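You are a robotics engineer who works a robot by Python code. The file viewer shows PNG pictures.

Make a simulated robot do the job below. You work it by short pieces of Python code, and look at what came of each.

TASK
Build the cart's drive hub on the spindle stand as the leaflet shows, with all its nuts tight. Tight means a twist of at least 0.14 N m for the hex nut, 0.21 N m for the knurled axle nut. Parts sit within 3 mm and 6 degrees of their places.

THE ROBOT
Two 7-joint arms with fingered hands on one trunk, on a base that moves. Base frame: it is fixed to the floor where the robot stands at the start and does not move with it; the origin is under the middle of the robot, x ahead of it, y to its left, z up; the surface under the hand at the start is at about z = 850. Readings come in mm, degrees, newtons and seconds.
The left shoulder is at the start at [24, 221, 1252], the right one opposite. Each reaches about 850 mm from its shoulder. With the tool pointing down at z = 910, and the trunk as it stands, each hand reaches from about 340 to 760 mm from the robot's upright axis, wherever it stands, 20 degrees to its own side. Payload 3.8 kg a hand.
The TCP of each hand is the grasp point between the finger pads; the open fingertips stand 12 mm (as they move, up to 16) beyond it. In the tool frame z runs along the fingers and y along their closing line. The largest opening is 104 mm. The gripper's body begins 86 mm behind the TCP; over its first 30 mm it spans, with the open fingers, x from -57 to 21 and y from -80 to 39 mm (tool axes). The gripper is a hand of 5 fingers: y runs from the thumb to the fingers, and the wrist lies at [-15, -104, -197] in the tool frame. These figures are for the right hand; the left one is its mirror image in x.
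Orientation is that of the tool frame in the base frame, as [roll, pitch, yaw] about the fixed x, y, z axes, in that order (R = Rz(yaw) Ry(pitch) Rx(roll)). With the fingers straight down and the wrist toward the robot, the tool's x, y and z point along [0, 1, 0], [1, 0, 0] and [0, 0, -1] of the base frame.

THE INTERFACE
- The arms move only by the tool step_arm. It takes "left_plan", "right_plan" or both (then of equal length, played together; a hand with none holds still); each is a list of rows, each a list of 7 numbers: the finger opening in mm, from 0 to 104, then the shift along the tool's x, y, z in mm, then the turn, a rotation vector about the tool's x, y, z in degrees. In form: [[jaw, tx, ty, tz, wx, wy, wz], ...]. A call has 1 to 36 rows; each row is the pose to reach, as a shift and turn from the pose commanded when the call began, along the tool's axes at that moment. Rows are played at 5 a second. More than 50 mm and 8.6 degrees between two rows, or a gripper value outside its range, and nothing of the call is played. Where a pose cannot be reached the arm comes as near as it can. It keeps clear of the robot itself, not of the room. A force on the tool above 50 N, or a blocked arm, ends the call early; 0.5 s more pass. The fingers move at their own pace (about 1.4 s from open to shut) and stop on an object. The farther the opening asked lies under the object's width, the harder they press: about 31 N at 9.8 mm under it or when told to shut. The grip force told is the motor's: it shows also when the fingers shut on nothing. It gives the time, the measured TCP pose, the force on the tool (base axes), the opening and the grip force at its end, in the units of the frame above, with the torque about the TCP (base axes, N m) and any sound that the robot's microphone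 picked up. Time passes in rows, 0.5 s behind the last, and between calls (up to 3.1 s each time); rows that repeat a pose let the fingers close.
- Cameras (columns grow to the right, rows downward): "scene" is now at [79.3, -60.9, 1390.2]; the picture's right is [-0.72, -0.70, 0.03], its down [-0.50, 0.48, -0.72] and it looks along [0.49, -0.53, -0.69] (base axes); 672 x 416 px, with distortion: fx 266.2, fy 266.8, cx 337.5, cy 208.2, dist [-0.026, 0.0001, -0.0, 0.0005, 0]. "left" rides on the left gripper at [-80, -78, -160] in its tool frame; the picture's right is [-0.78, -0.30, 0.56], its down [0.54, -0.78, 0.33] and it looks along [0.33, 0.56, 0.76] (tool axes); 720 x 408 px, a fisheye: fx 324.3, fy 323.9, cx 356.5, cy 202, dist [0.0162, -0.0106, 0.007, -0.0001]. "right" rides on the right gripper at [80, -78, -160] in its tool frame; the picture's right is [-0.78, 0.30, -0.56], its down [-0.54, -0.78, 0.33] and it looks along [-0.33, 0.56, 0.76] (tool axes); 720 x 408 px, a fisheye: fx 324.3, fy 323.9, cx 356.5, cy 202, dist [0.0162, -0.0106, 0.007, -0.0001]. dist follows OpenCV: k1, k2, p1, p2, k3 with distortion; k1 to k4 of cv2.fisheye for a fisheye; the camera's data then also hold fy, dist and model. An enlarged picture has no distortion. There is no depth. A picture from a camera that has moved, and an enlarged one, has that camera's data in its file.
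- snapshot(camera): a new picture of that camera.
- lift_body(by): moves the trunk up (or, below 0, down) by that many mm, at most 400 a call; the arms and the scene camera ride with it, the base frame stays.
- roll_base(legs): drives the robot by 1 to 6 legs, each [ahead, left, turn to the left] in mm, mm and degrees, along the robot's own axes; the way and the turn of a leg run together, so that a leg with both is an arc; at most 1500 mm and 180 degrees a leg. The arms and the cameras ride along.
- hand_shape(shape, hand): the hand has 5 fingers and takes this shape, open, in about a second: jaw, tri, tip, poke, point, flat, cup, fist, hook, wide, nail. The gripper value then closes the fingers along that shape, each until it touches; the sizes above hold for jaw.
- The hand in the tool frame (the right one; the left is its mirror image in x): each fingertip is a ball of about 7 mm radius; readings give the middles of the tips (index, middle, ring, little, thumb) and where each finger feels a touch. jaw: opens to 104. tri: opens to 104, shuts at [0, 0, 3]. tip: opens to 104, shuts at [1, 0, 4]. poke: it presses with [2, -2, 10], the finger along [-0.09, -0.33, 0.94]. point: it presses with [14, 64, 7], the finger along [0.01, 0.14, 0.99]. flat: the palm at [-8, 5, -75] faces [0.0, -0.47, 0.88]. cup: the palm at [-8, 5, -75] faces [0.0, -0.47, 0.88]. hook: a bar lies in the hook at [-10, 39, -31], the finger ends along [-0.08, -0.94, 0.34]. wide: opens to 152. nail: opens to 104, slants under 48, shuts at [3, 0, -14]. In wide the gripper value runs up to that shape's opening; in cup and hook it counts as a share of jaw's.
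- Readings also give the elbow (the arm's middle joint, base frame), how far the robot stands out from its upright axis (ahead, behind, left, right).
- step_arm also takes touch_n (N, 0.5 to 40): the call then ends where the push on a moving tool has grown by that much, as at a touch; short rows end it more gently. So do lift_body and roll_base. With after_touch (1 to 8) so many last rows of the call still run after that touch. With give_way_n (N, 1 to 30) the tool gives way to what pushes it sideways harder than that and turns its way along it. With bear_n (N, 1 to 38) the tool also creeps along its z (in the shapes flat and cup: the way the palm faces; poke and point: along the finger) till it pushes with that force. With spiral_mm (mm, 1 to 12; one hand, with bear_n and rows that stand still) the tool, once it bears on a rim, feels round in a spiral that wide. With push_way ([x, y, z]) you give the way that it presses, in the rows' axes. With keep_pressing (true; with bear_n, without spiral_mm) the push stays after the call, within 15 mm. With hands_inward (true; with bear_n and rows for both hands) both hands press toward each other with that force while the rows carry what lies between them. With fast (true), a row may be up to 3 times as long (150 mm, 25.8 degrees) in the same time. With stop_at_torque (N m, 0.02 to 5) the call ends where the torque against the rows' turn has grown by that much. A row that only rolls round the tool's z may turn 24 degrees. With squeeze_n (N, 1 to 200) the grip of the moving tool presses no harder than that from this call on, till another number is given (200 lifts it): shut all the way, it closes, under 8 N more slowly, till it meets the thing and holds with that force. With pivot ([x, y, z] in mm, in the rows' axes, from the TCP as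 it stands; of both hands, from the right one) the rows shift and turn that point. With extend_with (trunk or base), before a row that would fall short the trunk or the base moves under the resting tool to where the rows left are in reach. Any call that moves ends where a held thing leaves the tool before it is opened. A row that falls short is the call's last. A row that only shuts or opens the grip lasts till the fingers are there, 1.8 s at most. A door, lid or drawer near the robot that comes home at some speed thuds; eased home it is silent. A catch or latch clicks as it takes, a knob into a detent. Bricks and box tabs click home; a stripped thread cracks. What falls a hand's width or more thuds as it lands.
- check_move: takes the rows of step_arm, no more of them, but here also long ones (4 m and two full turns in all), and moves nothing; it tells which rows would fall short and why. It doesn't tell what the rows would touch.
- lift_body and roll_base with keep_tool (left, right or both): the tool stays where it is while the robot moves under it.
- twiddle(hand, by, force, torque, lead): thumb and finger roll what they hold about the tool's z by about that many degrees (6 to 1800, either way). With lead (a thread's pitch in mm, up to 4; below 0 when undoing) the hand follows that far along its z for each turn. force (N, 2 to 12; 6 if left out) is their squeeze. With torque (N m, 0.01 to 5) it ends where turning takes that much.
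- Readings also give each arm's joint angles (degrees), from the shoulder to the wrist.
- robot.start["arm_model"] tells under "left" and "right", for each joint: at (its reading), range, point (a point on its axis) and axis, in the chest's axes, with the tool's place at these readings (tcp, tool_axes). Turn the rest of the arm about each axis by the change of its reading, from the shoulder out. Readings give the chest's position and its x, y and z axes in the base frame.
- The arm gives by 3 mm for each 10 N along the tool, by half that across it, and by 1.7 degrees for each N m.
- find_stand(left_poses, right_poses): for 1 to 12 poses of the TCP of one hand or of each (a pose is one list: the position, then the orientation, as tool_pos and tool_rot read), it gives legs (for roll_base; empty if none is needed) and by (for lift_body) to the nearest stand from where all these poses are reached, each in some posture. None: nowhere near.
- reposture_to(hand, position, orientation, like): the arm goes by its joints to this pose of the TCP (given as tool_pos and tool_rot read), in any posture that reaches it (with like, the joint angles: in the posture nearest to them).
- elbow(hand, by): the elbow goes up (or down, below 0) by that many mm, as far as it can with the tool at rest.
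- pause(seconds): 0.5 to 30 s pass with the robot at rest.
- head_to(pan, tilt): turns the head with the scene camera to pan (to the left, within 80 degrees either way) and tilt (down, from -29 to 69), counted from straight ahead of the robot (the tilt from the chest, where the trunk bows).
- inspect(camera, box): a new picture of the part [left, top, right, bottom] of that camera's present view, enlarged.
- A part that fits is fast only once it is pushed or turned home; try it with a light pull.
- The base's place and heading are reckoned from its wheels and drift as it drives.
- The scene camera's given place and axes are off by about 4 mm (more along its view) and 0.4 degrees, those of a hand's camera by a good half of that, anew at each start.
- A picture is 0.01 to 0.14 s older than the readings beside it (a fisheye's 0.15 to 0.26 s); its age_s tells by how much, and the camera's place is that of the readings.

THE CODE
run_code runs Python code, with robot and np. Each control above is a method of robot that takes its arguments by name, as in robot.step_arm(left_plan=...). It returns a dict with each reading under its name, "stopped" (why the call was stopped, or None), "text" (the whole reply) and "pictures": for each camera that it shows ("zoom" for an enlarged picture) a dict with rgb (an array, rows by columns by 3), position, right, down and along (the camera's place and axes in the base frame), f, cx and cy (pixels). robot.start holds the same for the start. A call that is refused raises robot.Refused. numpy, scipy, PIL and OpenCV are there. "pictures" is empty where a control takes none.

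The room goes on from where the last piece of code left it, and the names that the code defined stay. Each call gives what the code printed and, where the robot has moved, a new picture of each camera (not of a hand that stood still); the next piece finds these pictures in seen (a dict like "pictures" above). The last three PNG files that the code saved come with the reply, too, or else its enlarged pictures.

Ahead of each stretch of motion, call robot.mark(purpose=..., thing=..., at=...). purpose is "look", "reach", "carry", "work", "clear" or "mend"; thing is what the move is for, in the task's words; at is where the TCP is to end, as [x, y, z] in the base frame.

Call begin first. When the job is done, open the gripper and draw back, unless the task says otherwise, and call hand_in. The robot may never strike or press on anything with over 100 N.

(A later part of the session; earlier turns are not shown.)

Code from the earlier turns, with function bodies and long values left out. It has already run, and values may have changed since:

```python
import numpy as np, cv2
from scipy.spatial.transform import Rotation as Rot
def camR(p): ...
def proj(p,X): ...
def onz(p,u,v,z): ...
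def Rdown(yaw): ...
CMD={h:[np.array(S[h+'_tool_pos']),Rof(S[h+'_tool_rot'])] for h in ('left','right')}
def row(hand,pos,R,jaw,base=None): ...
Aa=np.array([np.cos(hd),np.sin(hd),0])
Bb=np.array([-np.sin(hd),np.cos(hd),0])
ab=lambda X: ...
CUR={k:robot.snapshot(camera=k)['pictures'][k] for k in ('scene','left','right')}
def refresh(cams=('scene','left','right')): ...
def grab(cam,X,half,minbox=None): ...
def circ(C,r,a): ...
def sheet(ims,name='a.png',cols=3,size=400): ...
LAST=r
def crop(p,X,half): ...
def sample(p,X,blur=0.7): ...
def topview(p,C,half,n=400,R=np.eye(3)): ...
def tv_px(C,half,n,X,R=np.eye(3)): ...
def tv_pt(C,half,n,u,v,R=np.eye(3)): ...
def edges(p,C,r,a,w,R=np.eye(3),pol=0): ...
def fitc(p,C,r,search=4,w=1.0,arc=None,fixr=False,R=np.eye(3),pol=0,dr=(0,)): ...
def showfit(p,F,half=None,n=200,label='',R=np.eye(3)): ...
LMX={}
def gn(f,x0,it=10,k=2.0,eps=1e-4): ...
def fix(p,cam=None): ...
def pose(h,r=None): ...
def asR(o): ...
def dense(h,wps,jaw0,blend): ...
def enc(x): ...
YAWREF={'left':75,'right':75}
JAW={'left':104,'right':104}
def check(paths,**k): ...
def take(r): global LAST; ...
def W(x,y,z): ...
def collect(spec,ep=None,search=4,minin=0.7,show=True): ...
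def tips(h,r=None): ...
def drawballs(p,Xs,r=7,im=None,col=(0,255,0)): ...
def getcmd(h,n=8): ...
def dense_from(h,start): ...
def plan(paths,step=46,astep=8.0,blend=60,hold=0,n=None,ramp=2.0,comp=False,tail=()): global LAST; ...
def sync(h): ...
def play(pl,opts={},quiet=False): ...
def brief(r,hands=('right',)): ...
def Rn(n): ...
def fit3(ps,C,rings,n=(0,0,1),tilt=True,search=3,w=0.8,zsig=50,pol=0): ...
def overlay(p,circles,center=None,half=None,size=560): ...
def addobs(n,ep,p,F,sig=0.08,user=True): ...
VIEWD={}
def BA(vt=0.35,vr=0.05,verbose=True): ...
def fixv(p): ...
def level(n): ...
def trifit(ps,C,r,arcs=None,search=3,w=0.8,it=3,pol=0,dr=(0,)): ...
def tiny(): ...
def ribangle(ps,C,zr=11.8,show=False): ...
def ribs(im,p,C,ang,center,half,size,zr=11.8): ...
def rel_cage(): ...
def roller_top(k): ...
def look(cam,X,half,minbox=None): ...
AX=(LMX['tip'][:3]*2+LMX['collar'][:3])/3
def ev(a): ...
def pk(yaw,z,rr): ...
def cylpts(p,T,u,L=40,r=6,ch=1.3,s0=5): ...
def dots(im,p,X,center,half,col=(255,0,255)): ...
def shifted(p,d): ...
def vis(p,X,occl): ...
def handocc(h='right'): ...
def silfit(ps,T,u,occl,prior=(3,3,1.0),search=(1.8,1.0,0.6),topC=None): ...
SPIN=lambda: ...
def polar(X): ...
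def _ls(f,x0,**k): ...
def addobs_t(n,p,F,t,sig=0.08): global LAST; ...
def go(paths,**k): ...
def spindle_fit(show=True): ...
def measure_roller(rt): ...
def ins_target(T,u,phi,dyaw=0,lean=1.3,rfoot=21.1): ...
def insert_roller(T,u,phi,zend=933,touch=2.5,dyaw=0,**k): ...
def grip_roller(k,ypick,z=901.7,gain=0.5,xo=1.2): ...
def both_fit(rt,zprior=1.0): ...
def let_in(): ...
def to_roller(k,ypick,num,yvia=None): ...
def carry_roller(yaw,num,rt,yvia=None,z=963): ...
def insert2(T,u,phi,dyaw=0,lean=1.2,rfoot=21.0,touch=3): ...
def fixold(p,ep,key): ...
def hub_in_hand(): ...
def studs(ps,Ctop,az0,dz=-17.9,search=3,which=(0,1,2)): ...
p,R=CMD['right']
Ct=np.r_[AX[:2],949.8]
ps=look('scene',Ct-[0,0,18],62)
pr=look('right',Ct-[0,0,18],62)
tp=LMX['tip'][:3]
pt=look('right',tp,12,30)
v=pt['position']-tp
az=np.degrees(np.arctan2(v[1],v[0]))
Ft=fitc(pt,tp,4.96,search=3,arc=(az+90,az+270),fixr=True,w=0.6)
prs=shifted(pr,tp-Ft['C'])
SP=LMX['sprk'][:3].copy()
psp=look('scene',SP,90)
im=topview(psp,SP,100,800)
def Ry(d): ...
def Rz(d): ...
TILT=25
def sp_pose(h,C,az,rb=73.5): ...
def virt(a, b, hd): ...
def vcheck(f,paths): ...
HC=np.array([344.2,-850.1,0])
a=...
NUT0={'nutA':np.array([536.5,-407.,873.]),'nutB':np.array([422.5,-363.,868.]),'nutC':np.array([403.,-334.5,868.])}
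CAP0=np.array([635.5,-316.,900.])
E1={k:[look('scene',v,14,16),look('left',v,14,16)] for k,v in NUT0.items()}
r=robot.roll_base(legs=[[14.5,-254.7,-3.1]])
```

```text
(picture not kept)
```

```python
REF_EP=2; YAWREF.update(left=67,right=62); refresh()
ims=collect({'scene':['tip','washer','red','knurl','sprk','sh1','sh2','sh3'],'left':['red','knurl','sprk','sh1','sh2','sh3','washer']},search=7)
s,ix=BA(verbose=2); print(s.x[ix['ep',1]])
e=s.x[ix['ep',1]]; Re=Rot.from_rotvec(np.radians(e[3:])).as_matrix(); piv=np.array([0,-330,0.]); mv=lambda X:Re@(np.array(X)-piv)+piv+e[:3]
def mvp(p):
    q=fix(p); d=VIEWD[q['cam'],1,215.6]; R=Re@Rot.from_rotvec(np.radians(d[3:])).as_matrix()@camR(q); q['position']=mv(q['position']+d[:3]); q['right'],q['down'],q['along']=R.T; return q
AX=(LMX['tip'][:3]*2+LMX['collar'][:3])/3; SP=LMX['sprk'][:3].copy()
NUT={};ims=[]
for k,v in NUT0.items():
    ps_=[mvp(E1[k][0]),fixv(look('scene',mv(v),14,16)),fixv(look('left',mv(v),14,16))]
    C,r_,e_,q=trifit(ps_,mv(v),4.2,search=5,w=0.5,pol=1,dr=(-.3,0,.3)); NUT[k]=C; print(k,C,r_,e_,q); ims.append(topview(ps_[2],C,12,300))
ps_=[mvp(E1['cap'][0]),fixv(look('scene',mv(CAP0)-[0,0,15],42)),fixv(look('left',mv(CAP0)-[0,0,15],42,30))]
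C,r_,e_,q=trifit(ps_,mv(CAP0),20,search=5,w=0.8,dr=(-1,-.5,0,.5,1)); CAP=C; print('cap',C,r_,e_,q)
sheet(ims,'a.png',3,300); sheet([overlay(x,[(C,r_[0])],C-[0,0,15],45,400) for x in ps_],'b.png',3,400)
```

```text
scene tip d [-0.87  0.35] dr -0.01 inl 0.86 
scene washer d [-0.19  0.28] dr 0.01 inl 0.97 
scene red d [ 0.19 -0.41] dr -0.02 inl 0.72 
scene knurl d [ 0.28 -0.19] dr 0.04 inl 0.88 
scene sprk d [-0.31 -0.34] dr 0.02 inl 0.92 
scene sh1 d [-0.33 -0.41] dr 0.04 inl 0.91 
scene sh2 d [ 0.01 -0.3 ] dr 0.06 inl 0.91 
scene sh3 d [-0.18 -0.29] dr 0.00 inl 0.93 
left red d [0.22 1.11] dr 0.03 inl 0.91 
left knurl d [-0.15  1.34] dr 0.08 inl 1.00 
left sprk d [-0.65  0.66] dr 0.12 inl 0.97 
left sh1 d [-0.53  0.57] dr 0.09 inl 0.98 
left sh2 d [-0.41  0.78] dr 0.08 inl 1.00 
left sh3 d [-0.58  0.43] dr 0.03 inl 0.97 
left washer d [-0.94  0.78] dr -0.10 inl 0.72 
cost 61.6 obs 146 rms mm 0.071 worst [('washer', ('left', 2), 0.27, -0.12), ('collar', ('scene', 1), 0.24, 0.21), ('collar', ('left', 1), 0.2, -0.22)]
scene [-3.97 -0.42 -0.81 -0.01  0.16  0.08] +- [0.53 0.66 0.55 0.07 0.05 0.04]
left [ 0.16 -0.77 -4.34 -0.39 -0.09  0.  ] +- [0.66 0.64 0.65 0.07 0.07 0.06]
right [ 0.59 -2.03 -6.82 -0.01 -0.11  0.05] +- [0.32 0.36 0.49 0.07 0.07 0.05]
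('right', 1) [-0.08 -0.64 -0.43 -0.02  0.   -0.  ]
('right', 1) [ 0.65  0.5  -0.54  0.02 -0.02 -0.  ]
('right', 1) [ 0.31  0.21 -0.01  0.01 -0.01  0.01]
('right', 1) [ 0.32 -0.17  0.11 -0.   -0.01 -0.01]
('right', 1) [-1.61  0.05  0.35  0.01  0.03  0.02]
('right', 1) [-1.16  0.84  1.5   0.05  0.04  0.09]
bw [ 488.39 -218.97  873.97   15.39] +- [0.73 0.71 0.35]
collar [ 343.06 -848.18  889.6    29.8 ] +- [0.5  0.53 0.43]
hub [ 396.75 -447.11  917.9    27.83] +- [0.58 0.6  0.2 ]
knurl [ 460.73 -357.18  875.97    6.31] +- [0.64 0.65 0.26]
red [ 608.3  -388.72  874.7    15.7 ] +- [0.65 0.68 0.37]
sh1 [ 584.84 -563.11  873.55    4.65] +- [0.57 0.61 0.35]
sh2 [ 521.71 -494.04  873.64    4.64] +- [0.58 0.61 0.28]
sh3 [ 493.46 -583.2   873.62    4.67] +- [0.54 0.58 0.26]
sprk [ 533.28 -546.75  873.61   36.59] +- [0.56 0.6  0.29]
tip [ 343.42 -848.4   977.21    4.96] +- [0.47 0.46 0.32]
washer [ 315.63 -547.56  865.      6.51] +- [0.54 0.56 0.1 ]
[ 0.44  1.16 -0.08 -0.01  0.   -0.14]
nutA [ 535.35 -401.59  875.94] [np.float64(4.31), np.float64(4.28), np.float64(4.34)] [0.2, 0.1, 0.1] [np.float64(0.98), np.float64(0.91), np.float64(1.0)]
nutB [ 422.19 -361.17  868.19] [np.float64(4.32), np.float64(4.3), np.float64(4.36)] [0.2, 0.1, 0.1] [np.float64(0.98), np.float64(0.9), np.float64(0.92)]
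nutC [ 403.35 -334.3   868.11] [np.float64(4.34), np.float64(4.31), np.float64(4.41)] [0.1, 0.1, 0.1] [np.float64(0.98), np.float64(0.98), np.float64(0.89)]
cap [ 635.73 -316.18  902.87] [np.float64(21.45), np.float64(21.51), np.float64(21.45)] [0.2, 0.1, 0.1] [np.float64(0.77), np.float64(0.66), np.float64(0.82)]
at 231 s; pictures: a.png, b.png
```

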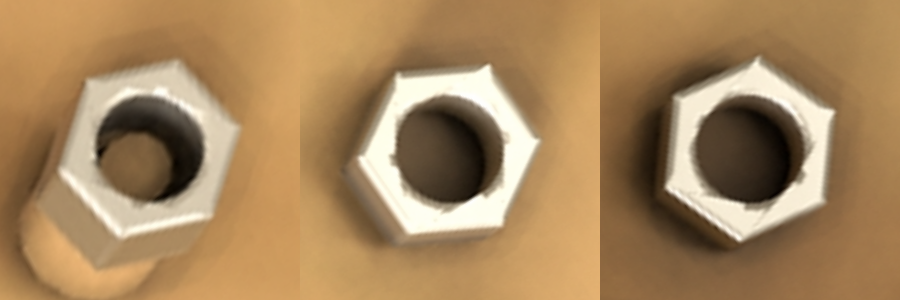

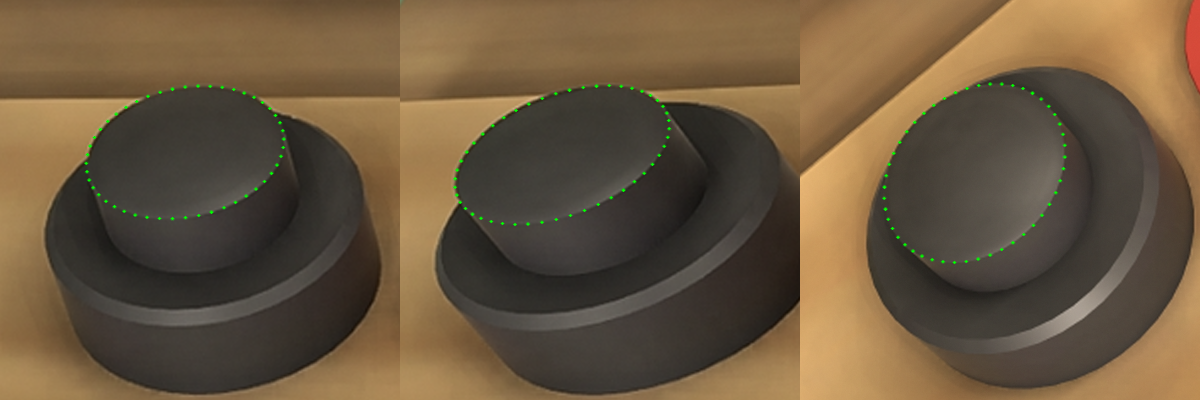

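```python
def W(x,y,z):
    c,s_=np.cos(np.radians(-17.8)),np.sin(np.radians(-17.8)); return np.array([-77.5+c*x-s_*y,-569.7+s_*x+c*y,z])
AZ=np.mean([(np.degrees(np.arctan2(*(LMX[k][:2]-SP[:2])[::-1]))+60)%120-60 for k in ('sh1','sh2','sh3')]); print(AZ)
def spw(h,C,z,rb,az=None,jaw=79):
    p,R=sp_pose(h,[C[0],C[1],z],AZ if az is None else az,rb); return (p,R,jaw)
robot.mark(purpose='reach',thing='sprocket, with both hands',at=spw('right',SP,871,73.5)[0].tolist())
paths={'right':[(W(520,-200,1050),Rdown(68)@Ry(12),85),spw('right',SP,1000,95),spw('right',SP,900,83),spw('right',SP,875,82)],
       'left':[(W(560,350,1060),Rdown(72)@Ry(-15),85),spw('left',SP,980,92),spw('left',SP,900,83),spw('left',SP,875,82)]}
r=go(paths,blend=[100,50,10],ramp=3,hold=3)
refresh()
for h in ('right','left'): print(h,r[h+'_fingertips'],[np.round([np.hypot(*(t-SP)[:2]),np.degrees(np.arctan2(*(t-SP)[1::-1]))-AZ,t[2]],1).tolist() for t in CMD[h][0]+np.array(r[h+'_fingertips'])[[0,4]]@CMD[h][1].T])
ims=collect({'right':['sprk','sh1','sh2','sh3'],'left':['sprk','sh1','sh2','sh3']})
def ctips(h): return CMD[h][0]+np.array(LAST[h+'_fingertips'])@CMD[h][1].T
sheet([drawballs(x,np.r_[ctips('left')[[0,4]],ctips('right')[[0,4]]]) for x in (look('left',SP,100),look('right',SP,100))],cols=2,size=620)
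```

```text
-17.58334960932328
t=236.5 stopped=None
 right pos [504.4, -625.4, 878.6] rot [-179.8, -25.0, 70.0] F [-0.1, 0.6, 0.4] M [-0.01, 0.03, 0.02] gap 79.1 grip 0.0 q [80, 6, -108, 68, 43, -38, 102]
 left pos [555.9, -465.4, 877.7] rot [179.7, 25.0, 74.7] F [-0.2, 0.3, -0.3] M [-0.01, -0.02, 0.02] gap 78.1 grip 0.0 q [53, 61, -70, 81, 84, -29, 24]
 left_mean force: [-0.06, 0.0, -0.15] | right_mean force: [0.1, -0.1, 0.04]
  meas-cmd [-0.42  0.03  0.74] cmd [ 504.82 -625.43  877.86] rows 21
  meas-cmd [ 0.57  0.64 -0.16] cmd [ 555.33 -466.04  877.86] rows 21
  meas-target [-0.42  0.03  0.74]
  meas-target [ 0.57  0.64 -0.16]
right [[-0.4, 47.6, 3.8], [-9.7, -4.3, -46.8], [-25.5, -6.8, -54.4], [-36.1, -8.5, -60.8], [0.3, -47.3, 2.9]] [[95.2, -62.3, 874.3], [94.8, -122.2, 875.4]]
left [[0.0, 46.9, 4.0], [8.6, -4.1, -47.1], [25.0, -6.6, -55.6], [37.2, -7.4, -62.0], [-0.6, -46.5, 3.4]] [[94.4, 62.5, 874.2], [94.0, 122.0, 875.0]]
right sprk d [ 1.03 -0.78] dr 0.13 inl 1.00 
right sh1 d [ 1.13 -0.71] dr 0.10 inl 1.00 
right sh2 d [ 0.84 -0.64] dr 0.09 inl 0.82 
right sh3 d [ 0.86 -0.91] dr 0.07 inl 1.00 
left sprk d [-1.73  0.09] dr 0.34 inl 1.00 
left sh1 d [-1.47 -0.02] dr 0.12 inl 1.00 
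left sh2 d [-1.76  0.6 ] dr 0.13 inl 1.00 
left sh3 d [-2.25 -0.22] dr 0.12 inl 0.95
at 237 s; pictures: scene, right, left, a.png
```

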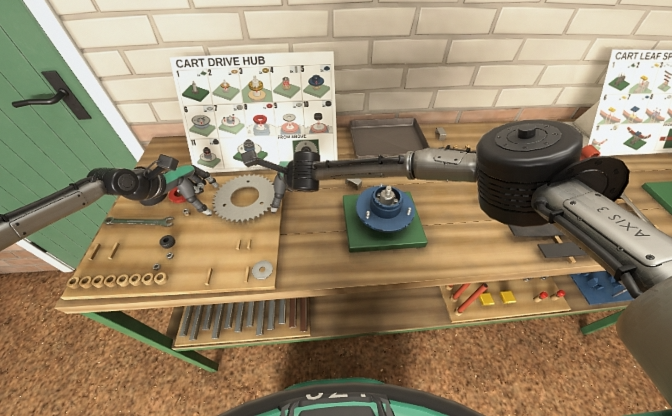

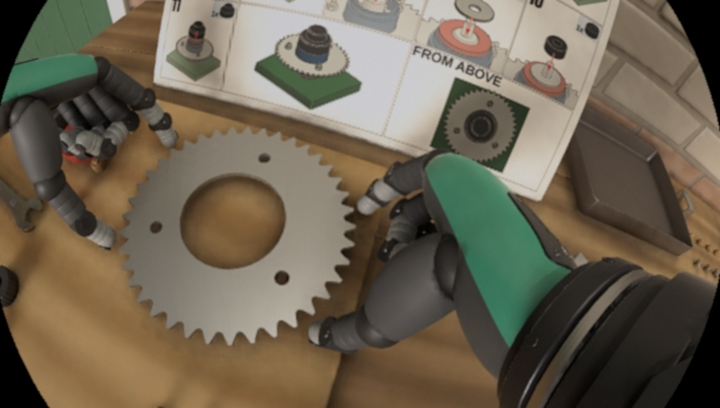

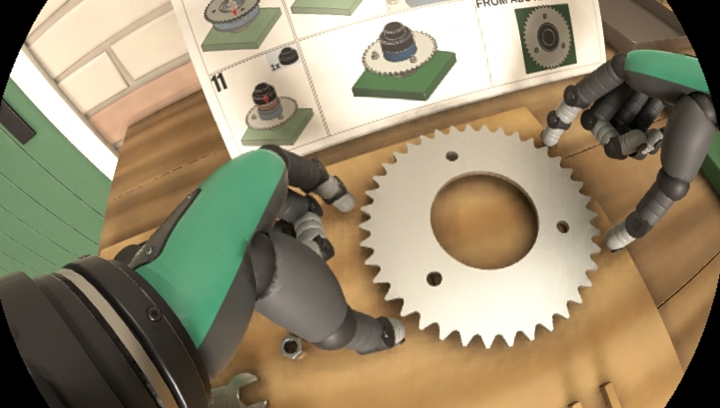

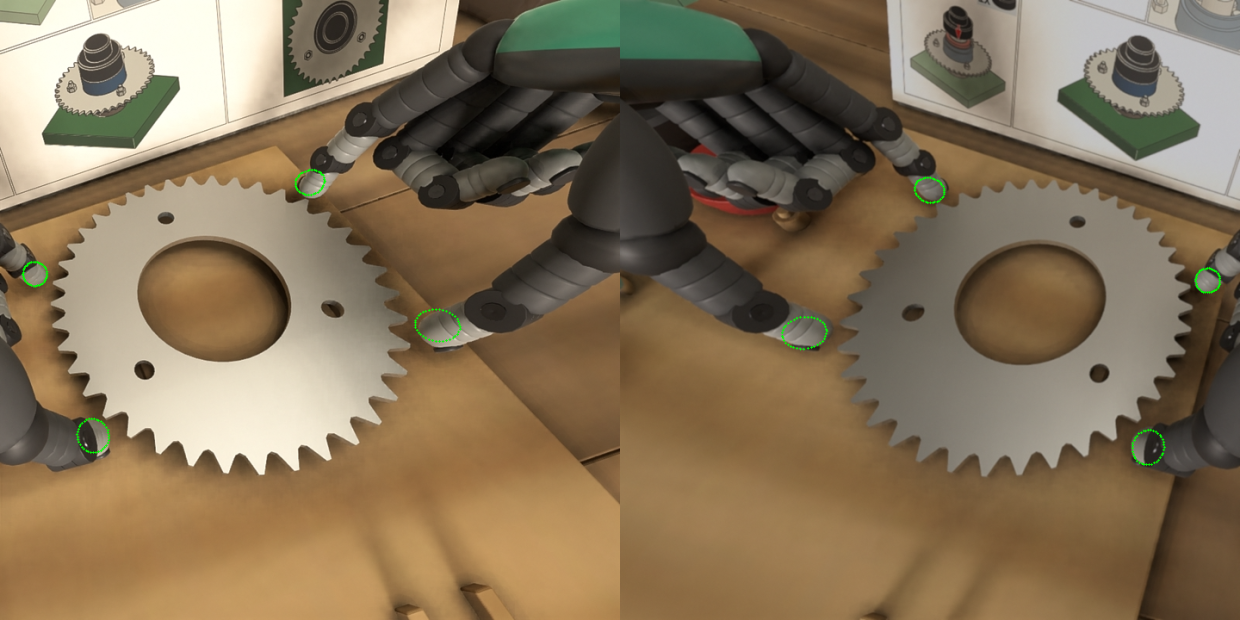

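```python
s,ix=BA(); SP=LMX['sprk'][:3].copy(); AX=(LMX['tip'][:3]*2+LMX['collar'][:3])/3
for h in ('left','right'): print(h,VIEWD[h,2,round(LAST['time_s'],1)])
r=go({h:[spw(h,SP,871.3,80.5),spw(h,SP,871.3,75.5)] for h in ('right','left')},step=2.5,blend=1.5,ramp=1)
pR,RR=CMD['right']; pvt=(RR.T@(np.r_[SP[:2],871.6]-pR)).tolist()
still=[[79,0,0,0,0,0,0]]*8
r=play({'right_plan':still,'left_plan':still},dict(bear_n=14,hands_inward=True,pivot=pvt))
for h in ('right','left'): print(h,r[h+'_fingertips'][0],r[h+'_fingertips'][4],[np.round([np.hypot(*(t-SP)[:2]),np.degrees(np.arctan2(*(t-SP)[1::-1]))-AZ,t[2]],1).tolist() for t in tips(h)[[0,4]]])
refresh(); sheet([look('left',SP,100)['rgb'],look('right',SP,100)['rgb']],cols=2,size=620)
```

```text
cost 68.3 obs 154 rms mm 0.07 worst [('washer', ('left', 2), 0.27, -0.12), ('collar', ('scene', 1), 0.24, 0.21), ('collar', ('left', 1), 0.21, -0.23)]
scene [-4.01 -0.3  -0.43  0.01  0.17  0.1 ] +- [0.51 0.61 0.52 0.06 0.04 0.04]
left [ 0.46 -0.84 -3.63 -0.35 -0.09 -0.01] +- [0.6  0.58 0.6  0.06 0.06 0.05]
right [ 0.46 -1.94 -6.59 -0.02 -0.09  0.07] +- [0.31 0.34 0.44 0.07 0.06 0.05]
('right', 1) [ 0.64  0.5  -0.54  0.02 -0.02 -0.  ]
('right', 1) [ 0.35  0.25 -0.02  0.01 -0.01  0.01]
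('right', 1) [ 0.3  -0.09  0.13 -0.   -0.01 -0.  ]
('right', 1) [-1.64  0.08  0.38  0.01  0.03  0.02]
('right', 1) [-1.04  0.78  1.56  0.04  0.04  0.09]
('right', 2) [-0.62  0.62 -0.29  0.03  0.02 -0.04]
left [ 1.65 -0.76 -1.16 -0.01 -0.06  0.06]
right [-0.62  0.62 -0.29  0.03  0.02 -0.04]
t=237.8 stopped=None
 right pos [507.9, -620.5, 874.3] rot [-179.7, -25.0, 69.9] F [0.3, -1.9, 0.5] M [0.0, 0.04, -0.01] gap 79.5 grip 0.1 q [79, 4, -108, 65, 43, -37, 102]
 left pos [554.6, -472.9, 874.7] rot [179.8, 25.0, 74.8] F [1.3, 0.4, 1.8] M [0.04, 0.06, -0.01] gap 78.1 grip 0.1 q [53, 60, -70, 81, 82, -28, 25]
 left_touch: [-, -, -, -, [4.6, -51.5, 9.8]] | right_touch: [[5.3, 44.1, 6.0], -, -, -, [-3.7, -50.7, 10.2]]
  meas-cmd [ 0.79 -0.93  0.14] cmd [ 507.11 -619.57  874.16] rows 5
  meas-cmd [ 0.91 -0.33  0.54] cmd [ 553.69 -472.57  874.16] rows 5
  meas-target [ 0.79 -0.93  0.14]
  meas-target [ 0.91 -0.33  0.54]
t=239.9 stopped=None
 right pos [510.7, -611.9, 873.8] rot [-179.5, -24.3, 69.6] F [-5.6, -12.8, 4.0] M [0.02, 0.23, 0.03] gap 79.6 grip 7.7 q [78, 2, -108, 63, 44, -38, 100]
 left pos [550.6, -481.3, 874.8] rot [179.9, 24.4, 75.1] F [5.0, 13.7, 3.5] M [0.13, 0.13, -0.01] gap 83.4 grip 12.0 q [53, 60, -71, 82, 78, -29, 30]
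 left_mean force: [3.8, 9.01, 3.2] | left_touch: [[0.1, 44.7, 5.6], -, -, -, [4.2, -47.3, 6.1]] | right_mean force: [-3.13, -9.32, 2.62] | right_touch: [[-1.0, 44.0, 3.8], -, -, -, [-4.7, -48.1, 4.7]]
  meas-cmd [-1.1  -6.31 -0.04] cmd [ 511.8  -605.59  873.84] rows 8
  meas-cmd [0.77 5.84 1.67] cmd [ 549.83 -487.14  873.13] rows 8
right [-3.5, 46.9, 3.1] [-4.8, -50.5, 2.3] [[85.4, -58.4, 869.2], [87.4, -127.0, 870.1]]
left [3.2, 47.9, 3.8] [4.6, -48.1, 2.9] [[84.1, 58.2, 870.1], [85.8, 127.0, 870.2]]
at 240 s; pictures: scene, right, left, a.png
```

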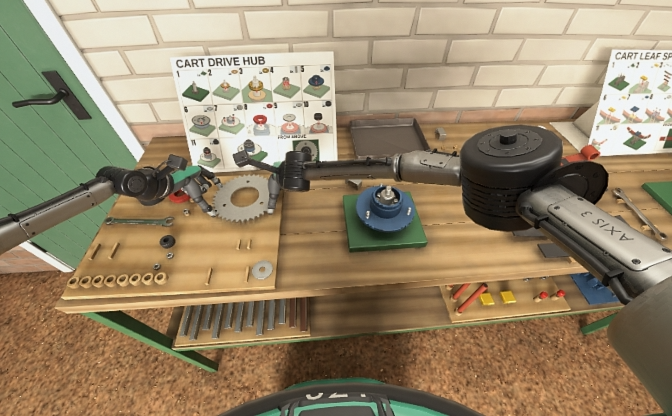

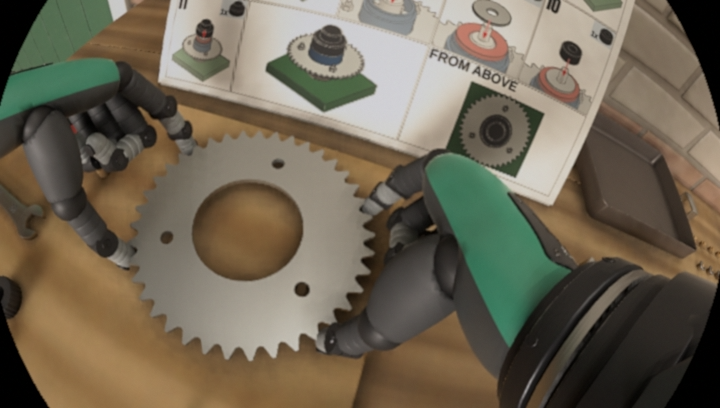

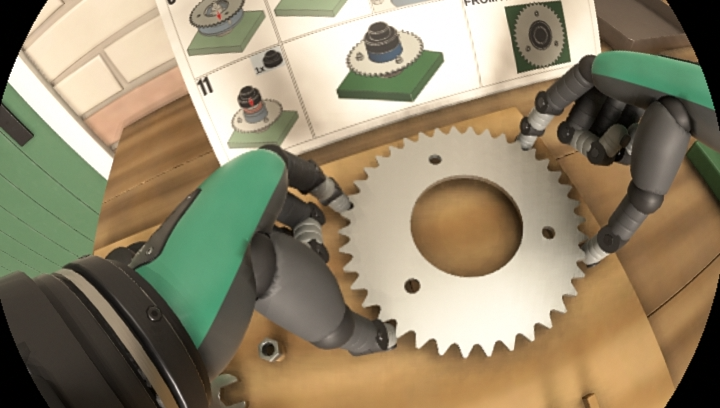

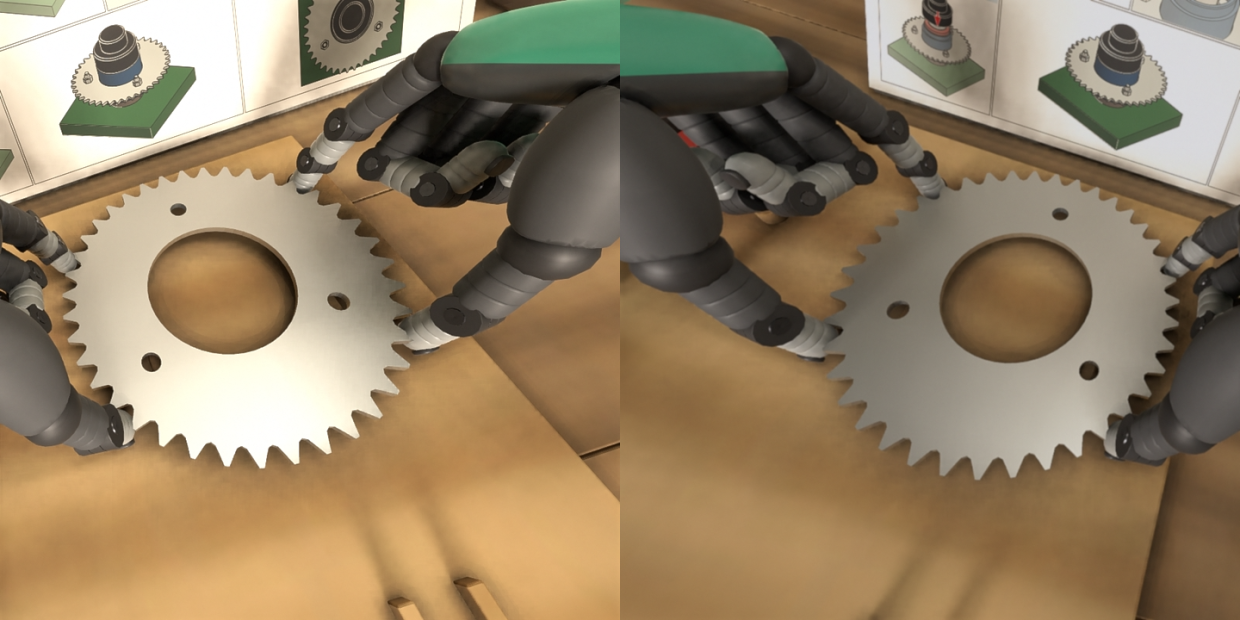

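```python
def sprk_fit(C,az,cams=('left','right','scene'),n=(0,0,1),search=3):
    out={}
    for c in cams:
        p=look(c,C,62); Cc,nn,q=fit3([p],C,[(36.59,0,None)],n=n,search=search,zsig=3,tilt=False)
        Rr=Rn(nn); H=[fitc(p,Cc+54*(np.cos(np.radians(az+120*k))*Rr[:,0]+np.sin(np.radians(az+120*k))*Rr[:,1]),4.65,search=3,pol=1,fixr=True,R=Rr) for k in range(3)]
        out[c]=(p,Cc,q,H)
    return out
def two(path,force=15,n=None,hold=0,opts={},step=30,ramp=2,blend=30,C=None,quiet=False):
    # path: list of (world shift of the sprocket's middle, world rotation vector in degrees)
    pts=[np.zeros(6)]+[np.r_[d,w] for d,w in path]; X=[pts[0]]
    for i in range(1,len(pts)):
        if i==len(pts)-1: X+=list(np.linspace(X[-1],pts[i],60)[1:]); break
        l1=np.linalg.norm((pts[i]-pts[i-1])[:3])+1e-6; l2=np.linalg.norm((pts[i+1]-pts[i])[:3])+1e-6; b=blend[i-1] if np.ndim(blend) else blend
        A_=pts[i]+(pts[i-1]-pts[i])*min(.5,b/l1); B_=pts[i]+(pts[i+1]-pts[i])*min(.5,b/l2); t=np.linspace(0,1,40)[1:,None]
        X+=list(np.linspace(X[-1],A_,60)[1:])+list((1-t)**2*A_+2*t*(1-t)*pts[i]+t*t*B_)
    X=np.array(X); d=np.diff(X,axis=0); S_=np.r_[0,np.cumsum(np.maximum(np.linalg.norm(d[:,:3],axis=1)/step,np.linalg.norm(d[:,3:],axis=1)/1.5)+1e-9)]
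    rp=min(ramp,S_[-1]); N=n or max(1,int(np.ceil(S_[-1]+rp-1e-3))); t=np.linspace(0,N,2001); v=np.minimum(1,np.minimum(t,N-t)/max(min(rp,N/2),1e-6)); u=np.cumsum(v); u=(u-u[0])/(u[-1]-u[0]); u=np.interp(np.arange(1,N+1),t,u)
    Y=np.stack([np.interp(u*S_[-1],S_,X[:,k]) for k in range(6)],1); Y=np.r_[Y,np.tile(Y[-1],(hold,1))]
    pl={h+'_plan':[[79.]+(CMD[h][1].T@y[:3]).tolist()+(CMD[h][1].T@y[3:]).tolist() for y in Y] for h in ('right','left')}
    pR,RR=CMD['right']; pvt=(RR.T@(C-pR)).tolist()
    c=robot.check_move(**{h+'_plan':[[79.]+(CMD[h][1].T@y[:3]).tolist()+[0,0,0] for y in Y] for h in ('right','left')}); assert 'every row is in reach' in c['text'],c['text']
    return play(pl,dict(bear_n=force,hands_inward=True,pivot=pvt,**opts),quiet)
HB2=HC.copy(); HB2=mv(HC+[0,0,949.5])
robot.mark(purpose='carry',thing='sprocket onto the hub, with both hands',at=spw('right',HB2,913,70)[0].tolist())
SC=np.r_[SP[:2],871.6]
r=two([([0,0,22],[0,0,0])],step=6,hold=3,C=SC); SC=SC+[0,0,22]
for h in ('right','left'): print(h,r[h+'_fingertips'][0],r[h+'_fingertips'][4])
refresh(); ps=look('scene',SC,60); pl_=look('left',SC,60); pr=look('right',SC,60)
C,n,q=fit3([ps],SC+[0,0,0],[(36.59,0,None)],search=4); print('scene',C,n,q)
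sheet([look('left',SC,100)['rgb'],look('right',SC,100)['rgb']],cols=2,size=500)
```

```text
t=242.2 stopped=None
 right pos [513.3, -612.2, 892.7] rot [-179.8, -24.3, 69.8] F [-6.0, -13.9, -2.9] M [-0.07, 0.03, 0.12] gap 80.6 grip 8.6 q [80, 3, -107, 65, 45, -40, 100]
 left pos [552.8, -479.3, 893.6] rot [179.9, 24.1, 75.2] F [5.2, 13.9, -2.2] M [0.06, 0.02, 0.06] gap 82.8 grip 11.8 q [54, 62, -70, 85, 77, -31, 32]
 left_mean force: [5.85, 14.1, -2.33] | left_touch: [[1.2, 45.9, 4.6], -, -, -, [1.7, -43.1, 5.2]] | right_mean force: [-5.73, -13.78, -2.35] | right_touch: [[-0.4, 44.0, 3.3], -, -, -, [-2.0, -44.5, 4.5]]
  meas-cmd [ 1.09 -8.24 -2.9 ] cmd [ 512.21 -603.96  895.6 ] rows 9
  meas-cmd [ 3.61  9.28 -1.63] cmd [ 549.19 -488.58  895.23] rows 9
right [-3.8, 47.3, 2.7] [-6.2, -47.9, 2.2]
left [3.9, 49.4, 3.1] [6.1, -46.9, 2.8]
scene [ 533.64 -546.41  890.9 ] [-0.01  0.    1.  ] [(0.82, 119)]
at 242 s; pictures: scene, right, left, a.png
```

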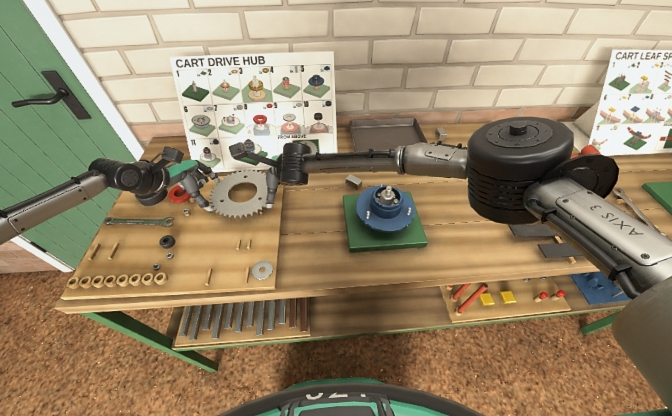

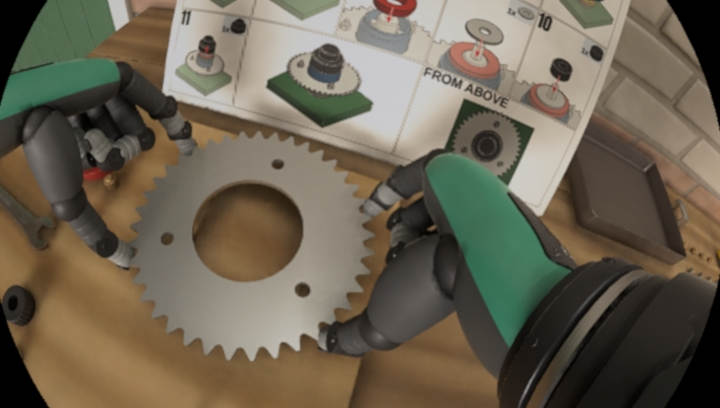

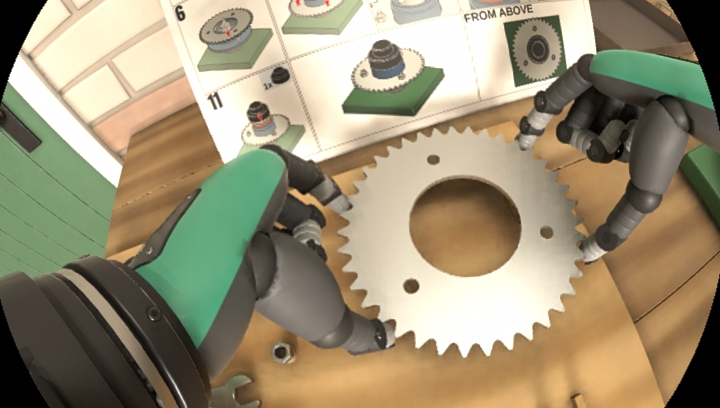

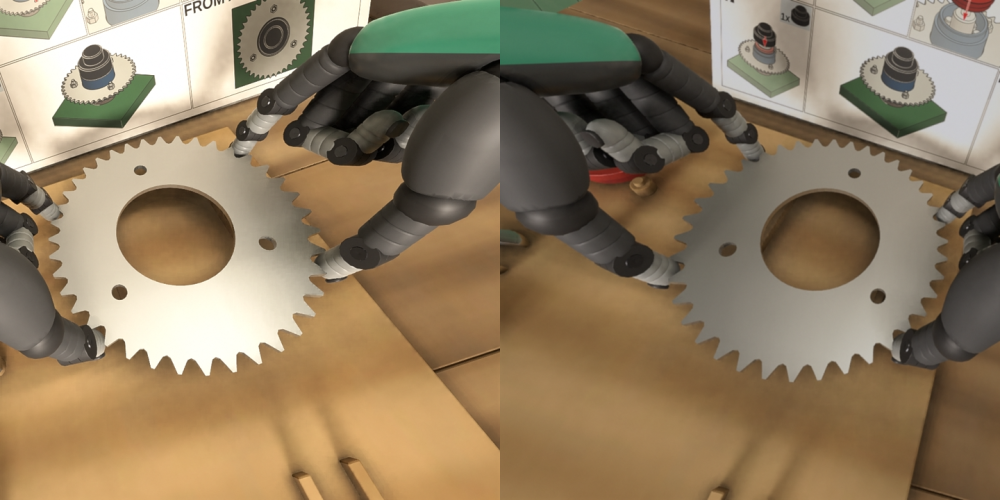

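```python
ps=look('scene',HB2-[0,0,18],62); ST=studs(ps,HB2,-15.4,search=2); HB2=np.r_[np.mean(ST,0)[:2],949.5]; HAZ=np.mean([(np.degrees(np.arctan2(*(x-HB2)[1::-1]))+60)%120-60 for x in ST]); print(HB2,HAZ)
d=HB2-C; w=[0,0,HAZ-AZ]
r=two([([0,0,1008-C[2]],[0,0,0]),([d[0],d[1],1008-C[2]],w),([d[0],d[1],958-C[2]],w)],step=25,ramp=3,blend=[50,18],hold=3,C=C-[0,0,2]); SC=np.r_[HB2[:2],958]
for h in ('right','left'): print(h,r[h+'_fingertips'][0],r[h+'_fingertips'][4])
refresh(); ps=look('scene',SC-[0,0,10],90)
sheet([look('left',SC,95)['rgb'],look('right',SC,95)['rgb'],overlay(ps,[],SC-[0,0,10],95,600)],cols=3,size=550)
```

```text
stud 0 [ 395.69 -864.3   931.59] r 54.76 az -16.91 inl 0.95
stud 1 [ 330.19 -797.65  931.59] r 52.39 az -15.51 inl 0.96
stud 2 [ 305.21 -887.79  931.59] r 54.81 az -374.02 inl 0.93
[ 343.69 -849.91  949.5 ] -15.477542556250617
t=245.1 stopped=stopped in row 12 (left hand): the held thing left the tool; the commanded pose is now the measured one
 right pos [443.1, -720.1, 1012.3] rot [179.9, -24.8, 70.5] F [0.2, -0.5, -0.5] M [-0.01, 0.04, 0.01] gap 76.9 grip 0.1 q [89, 35, -97, 101, 51, -50, 92]
 left pos [483.1, -584.8, 1011.8] rot [179.7, 24.8, 74.9] F [0.2, -0.2, 0.8] M [-0.02, 0.03, -0.01] gap 77.3 grip 0.1 q [61, 60, -65, 108, 58, -52, 62]
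  meas-cmd [ 1.    1.76 -1.02] cmd [ 442.1  -721.86 1013.32] rows 26
  meas-cmd [-0.67  2.5  -0.58] cmd [ 483.77 -587.3  1012.38] rows 26
right [-0.9, 46.6, 3.3] [0.2, -47.9, 2.8]
left [0.7, 45.5, 4.5] [-0.2, -47.5, 2.2]
at 245 s; pictures: scene, right, left, a.png
```

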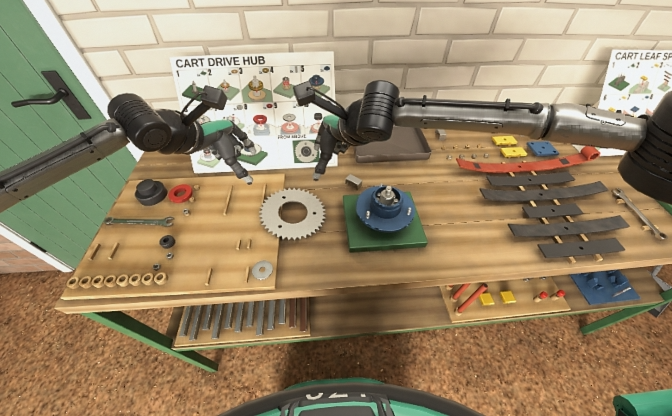

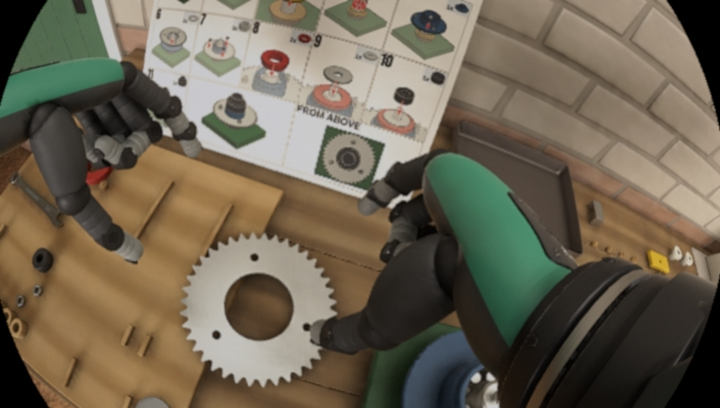

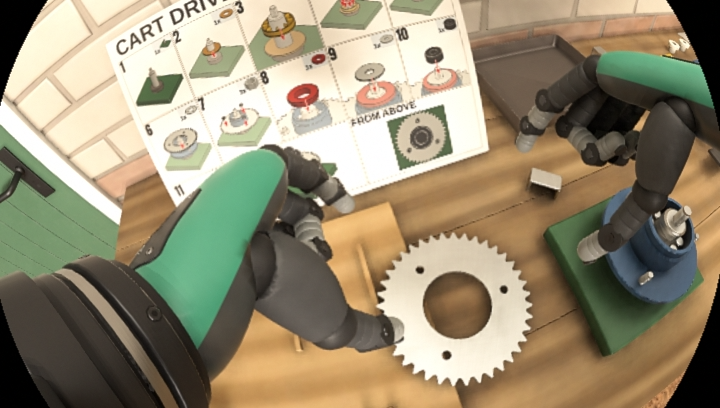

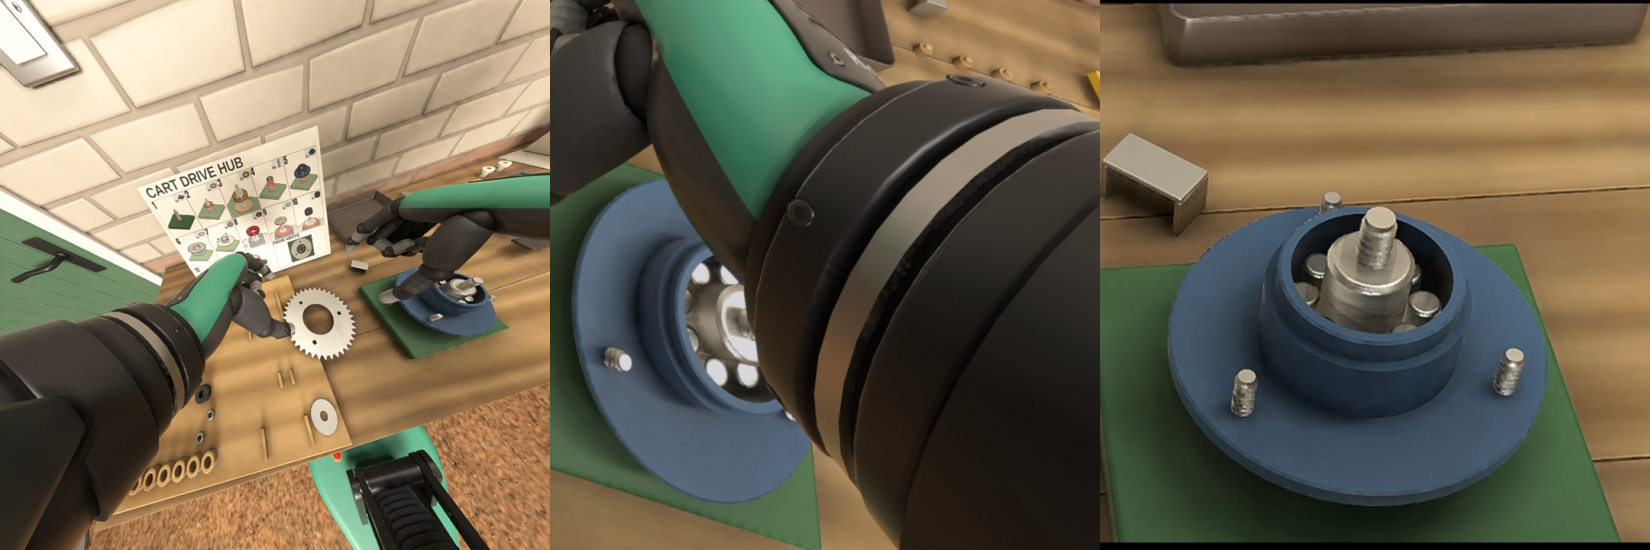

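```python
print([l for l in LAST['text'].split('\n') if 'sound' in l.lower() or 'thud' in l.lower()])
r=robot.pause(seconds=0.5); take(r); brief(r,('left','right')); refresh()
g=onz(CUR['scene'],293,213,860); print(g)
ps=look('scene',g,110); pl_=look('left',g,95); pr=look('right',g,95)
for nm,p in (('scene',ps),('left',pl_),('right',pr)):
    C,n,q=fit3([p],g,[(36.59,0,None)],search=10,w=1.5); print(nm,C,n,q)
C,n,q=fit3([ps,pl_,pr],C,[(36.59,0,None)],n=n,search=3); print(C,n,np.degrees(np.arccos(n[2])),q,ab(C))
ims=collect({'scene':['tip','washer','red','knurl']})
sheet([overlay(ps,[(C,36.6,n),(C,83,n)],C,130,700),overlay(pl_,[(C,36.6,n),(C,83,n)],C,110,700)],cols=2,size=700)
```

```text
[]
t=245.6 stopped=None
 left pos [484.8, -587.3, 1011.6] rot [179.7, 24.7, 74.9] F [0.7, 0.3, -0.8] M [0.0, 0.02, -0.03] gap 77.4 grip 0.0 q [61, 60, -65, 108, 58, -52, 62]
 right pos [443.6, -721.5, 1013.6] rot [179.8, -24.8, 70.6] F [0.0, -0.9, -0.7] M [-0.01, 0.0, 0.01] gap 76.8 grip 0.0 q [89, 35, -97, 101, 51, -50, 92]
 left_mean force: [-0.29, 0.22, 0.13] | right_mean force: [0.25, 0.05, 0.38]
[ 443.42 -652.18  860.  ]
scene [ 449.33 -650.75  857.99] [ 0.01 -0.13  0.99] [(0.61, 111)]
left [ 446.56 -650.21  864.19] [-0.04 -0.12  0.99] [(0.98, 120)]
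right [ 446.13 -649.95  863.7 ] [-0.04 -0.12  0.99] [(0.96, 120)]
[ 446.56 -650.42  863.37] [-0.04 -0.11  0.99] 6.865996170128886 [(0.63, 120), (0.83, 120), (0.25, 101)] [ 627.37 -478.41  863.37]
scene tip d [0.43 0.6 ] dr -0.01 inl 0.88 
scene washer d [0.17 0.38] dr 0.04 inl 0.99 
scene red d [-0.09  0.3 ] dr -0.08 inl 0.68 REJECT
scene knurl d [-0.09  0.17] dr 0.01 inl 0.92
at 246 s; pictures: scene, a.png
```

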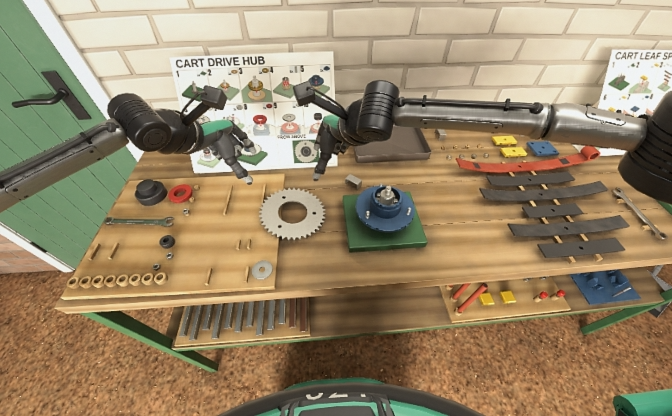

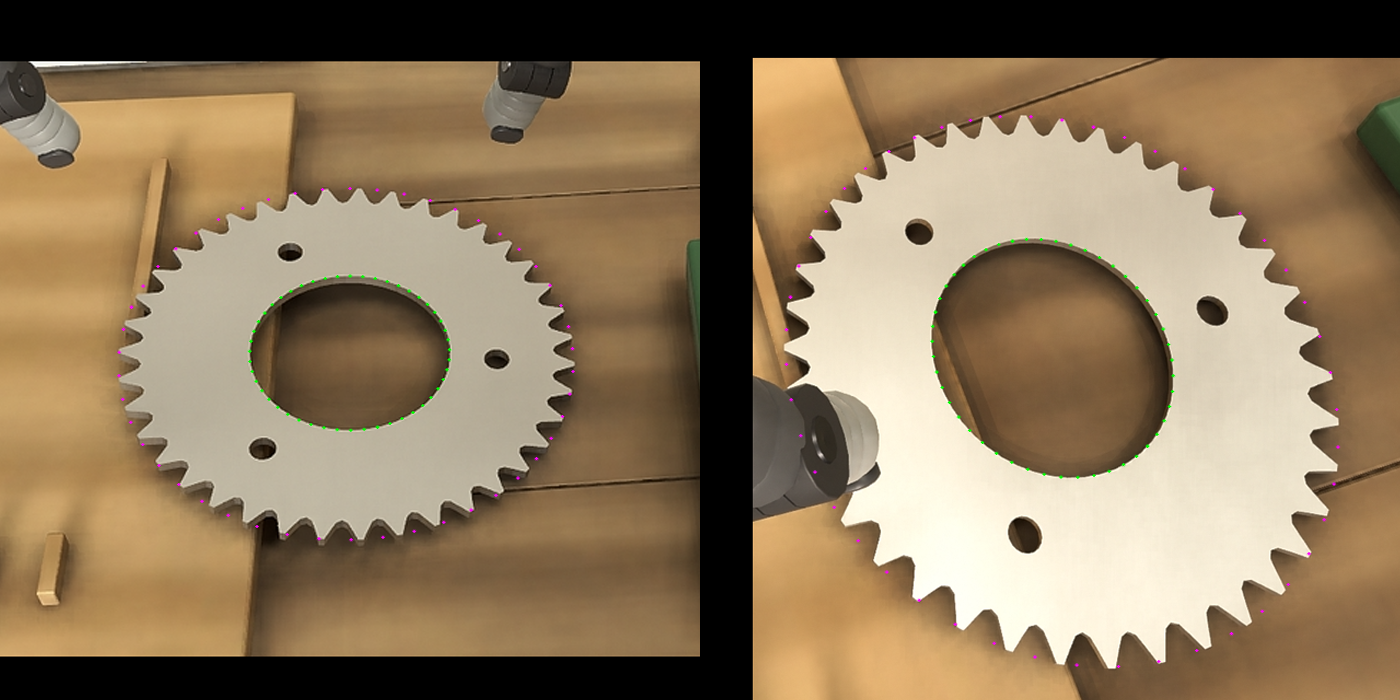

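```python
Cl,nl,q=fit3([pl_],C,[(36.59,0,None)],n=n,search=1); Cr_,nr,q=fit3([pr],C,[(36.59,0,None)],n=n,search=1)
def sprk3(ps,C,n,az,search=3):
    # centre hole plus three stud holes, 6 degrees of freedom, several pictures
    x=np.r_[C,n[0]/n[2]*50,n[1]/n[2]*50,az]
    def geo(x):
        nn=np.array([x[3]/50,x[4]/50,1.]); nn/=np.linalg.norm(nn); R=Rn(nn); return nn,R,[(x[:3],36.59)]+[(x[:3]+54*R@ev(x[5]+120*k),4.65) for k in range(3)]
    for it in range(3):
        nn,R,cs=geo(x); D=[]
        for p in ps:
            for i,(c,r_) in enumerate(cs):
                try: F=fitc(p,c,r_,search=search if it==0 else 0.8,fixr=True,R=R,pol=0 if i==0 else 1,w=0.8)
                except Exception: F=None
                if F and F['inl']>0.45: D.append((i,p['position'],F['E'][F['ok']][::1 if i==0 else 3]-p['position']))
        def f(x):
            nn,R,cs=geo(x); out=[]
            for i,o,d in D:
                c,r_=cs[i]; X=o+d*(((c-o)@nn)/(d@nn))[:,None]; out.append(np.linalg.norm(X-c,axis=1)-r_)
            return np.concatenate(out)
        s_=_ls(f,x,loss='cauchy',f_scale=0.3); x=s_.x
    nn,R,cs=geo(x); return x[:3],nn,x[5],round(float(np.sqrt(np.mean(s_.fun**2))),2),[d[0] for d in D]
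hz=[onz(ps,*q_,863) for q_ in proj(ps,C+54*np.array([ev(a) for a in (9,129,249)]))]
for nm,p in (('scene',ps),('left',pl_),('right',pr)):
    best=min([sprk3([p],Cl,nl,a,search=4) for a in (4,8,12)],key=lambda o:(-len(o[4]),o[3])); print(nm,best)
robot.mark(purpose='mend',thing='fallen sprocket',at=[500,-669,863])
take(robot.hand_shape(shape='tri',hand='right')); JAW['right']=104; print(LAST['right_fingertips'])
tiny()
```

```text
scene (array([ 446.27, -650.59,  863.65]), array([-0.04, -0.12,  0.99]), np.float64(10.202743570371048), 0.12, [0, 1, 2, 3])
left (array([ 446.54, -650.18,  864.29]), array([-0.04, -0.12,  0.99]), np.float64(10.36203384822418), 0.09, [0, 1, 2, 3])
right (array([ 446.04, -649.99,  864.17]), array([-0.04, -0.12,  0.99]), np.float64(10.27360031624554), 0.1, [0, 1, 2, 3])
[[9.2, 57.7, 3.0], [-8.7, 53.2, 3.8], [-25.1, -7.7, -55.6], [-35.9, -8.0, -61.6], [0.0, -58.9, 2.6]]
at 247 s; pictures: scene, right, a.png
```

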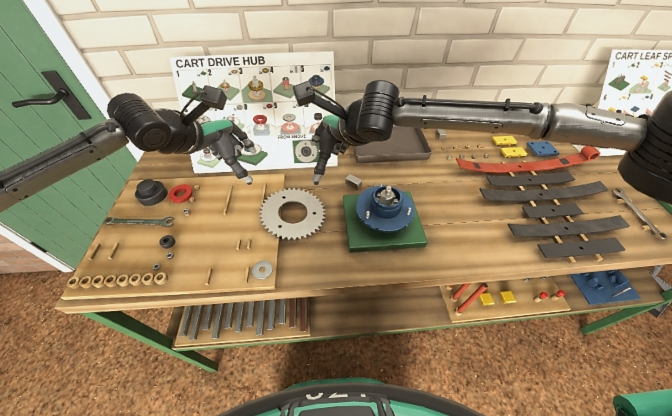

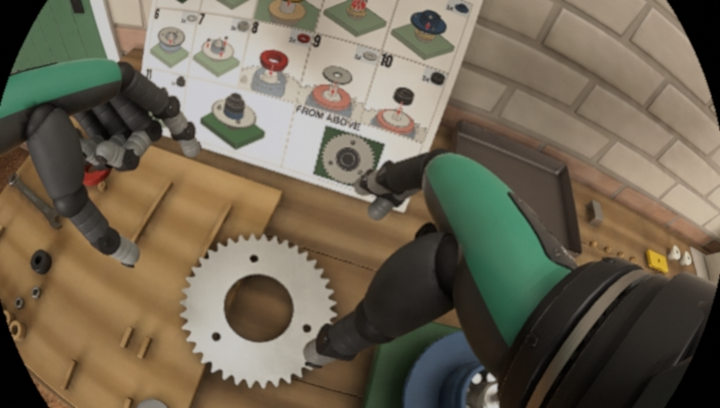

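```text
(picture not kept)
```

```python
import inspect as _i
refresh()
from PIL import Image
Image.fromarray(CUR['scene']['rgb']).resize((1344,832),Image.LANCZOS).save('s.png')
Image.fromarray(CUR['right']['rgb']).resize((1080,612),Image.LANCZOS).save('r.png')
Image.fromarray(CUR['left']['rgb']).resize((1080,612),Image.LANCZOS).save('l.png')
```

```text
at 247 s; pictures: s.png, r.png, l.png
```

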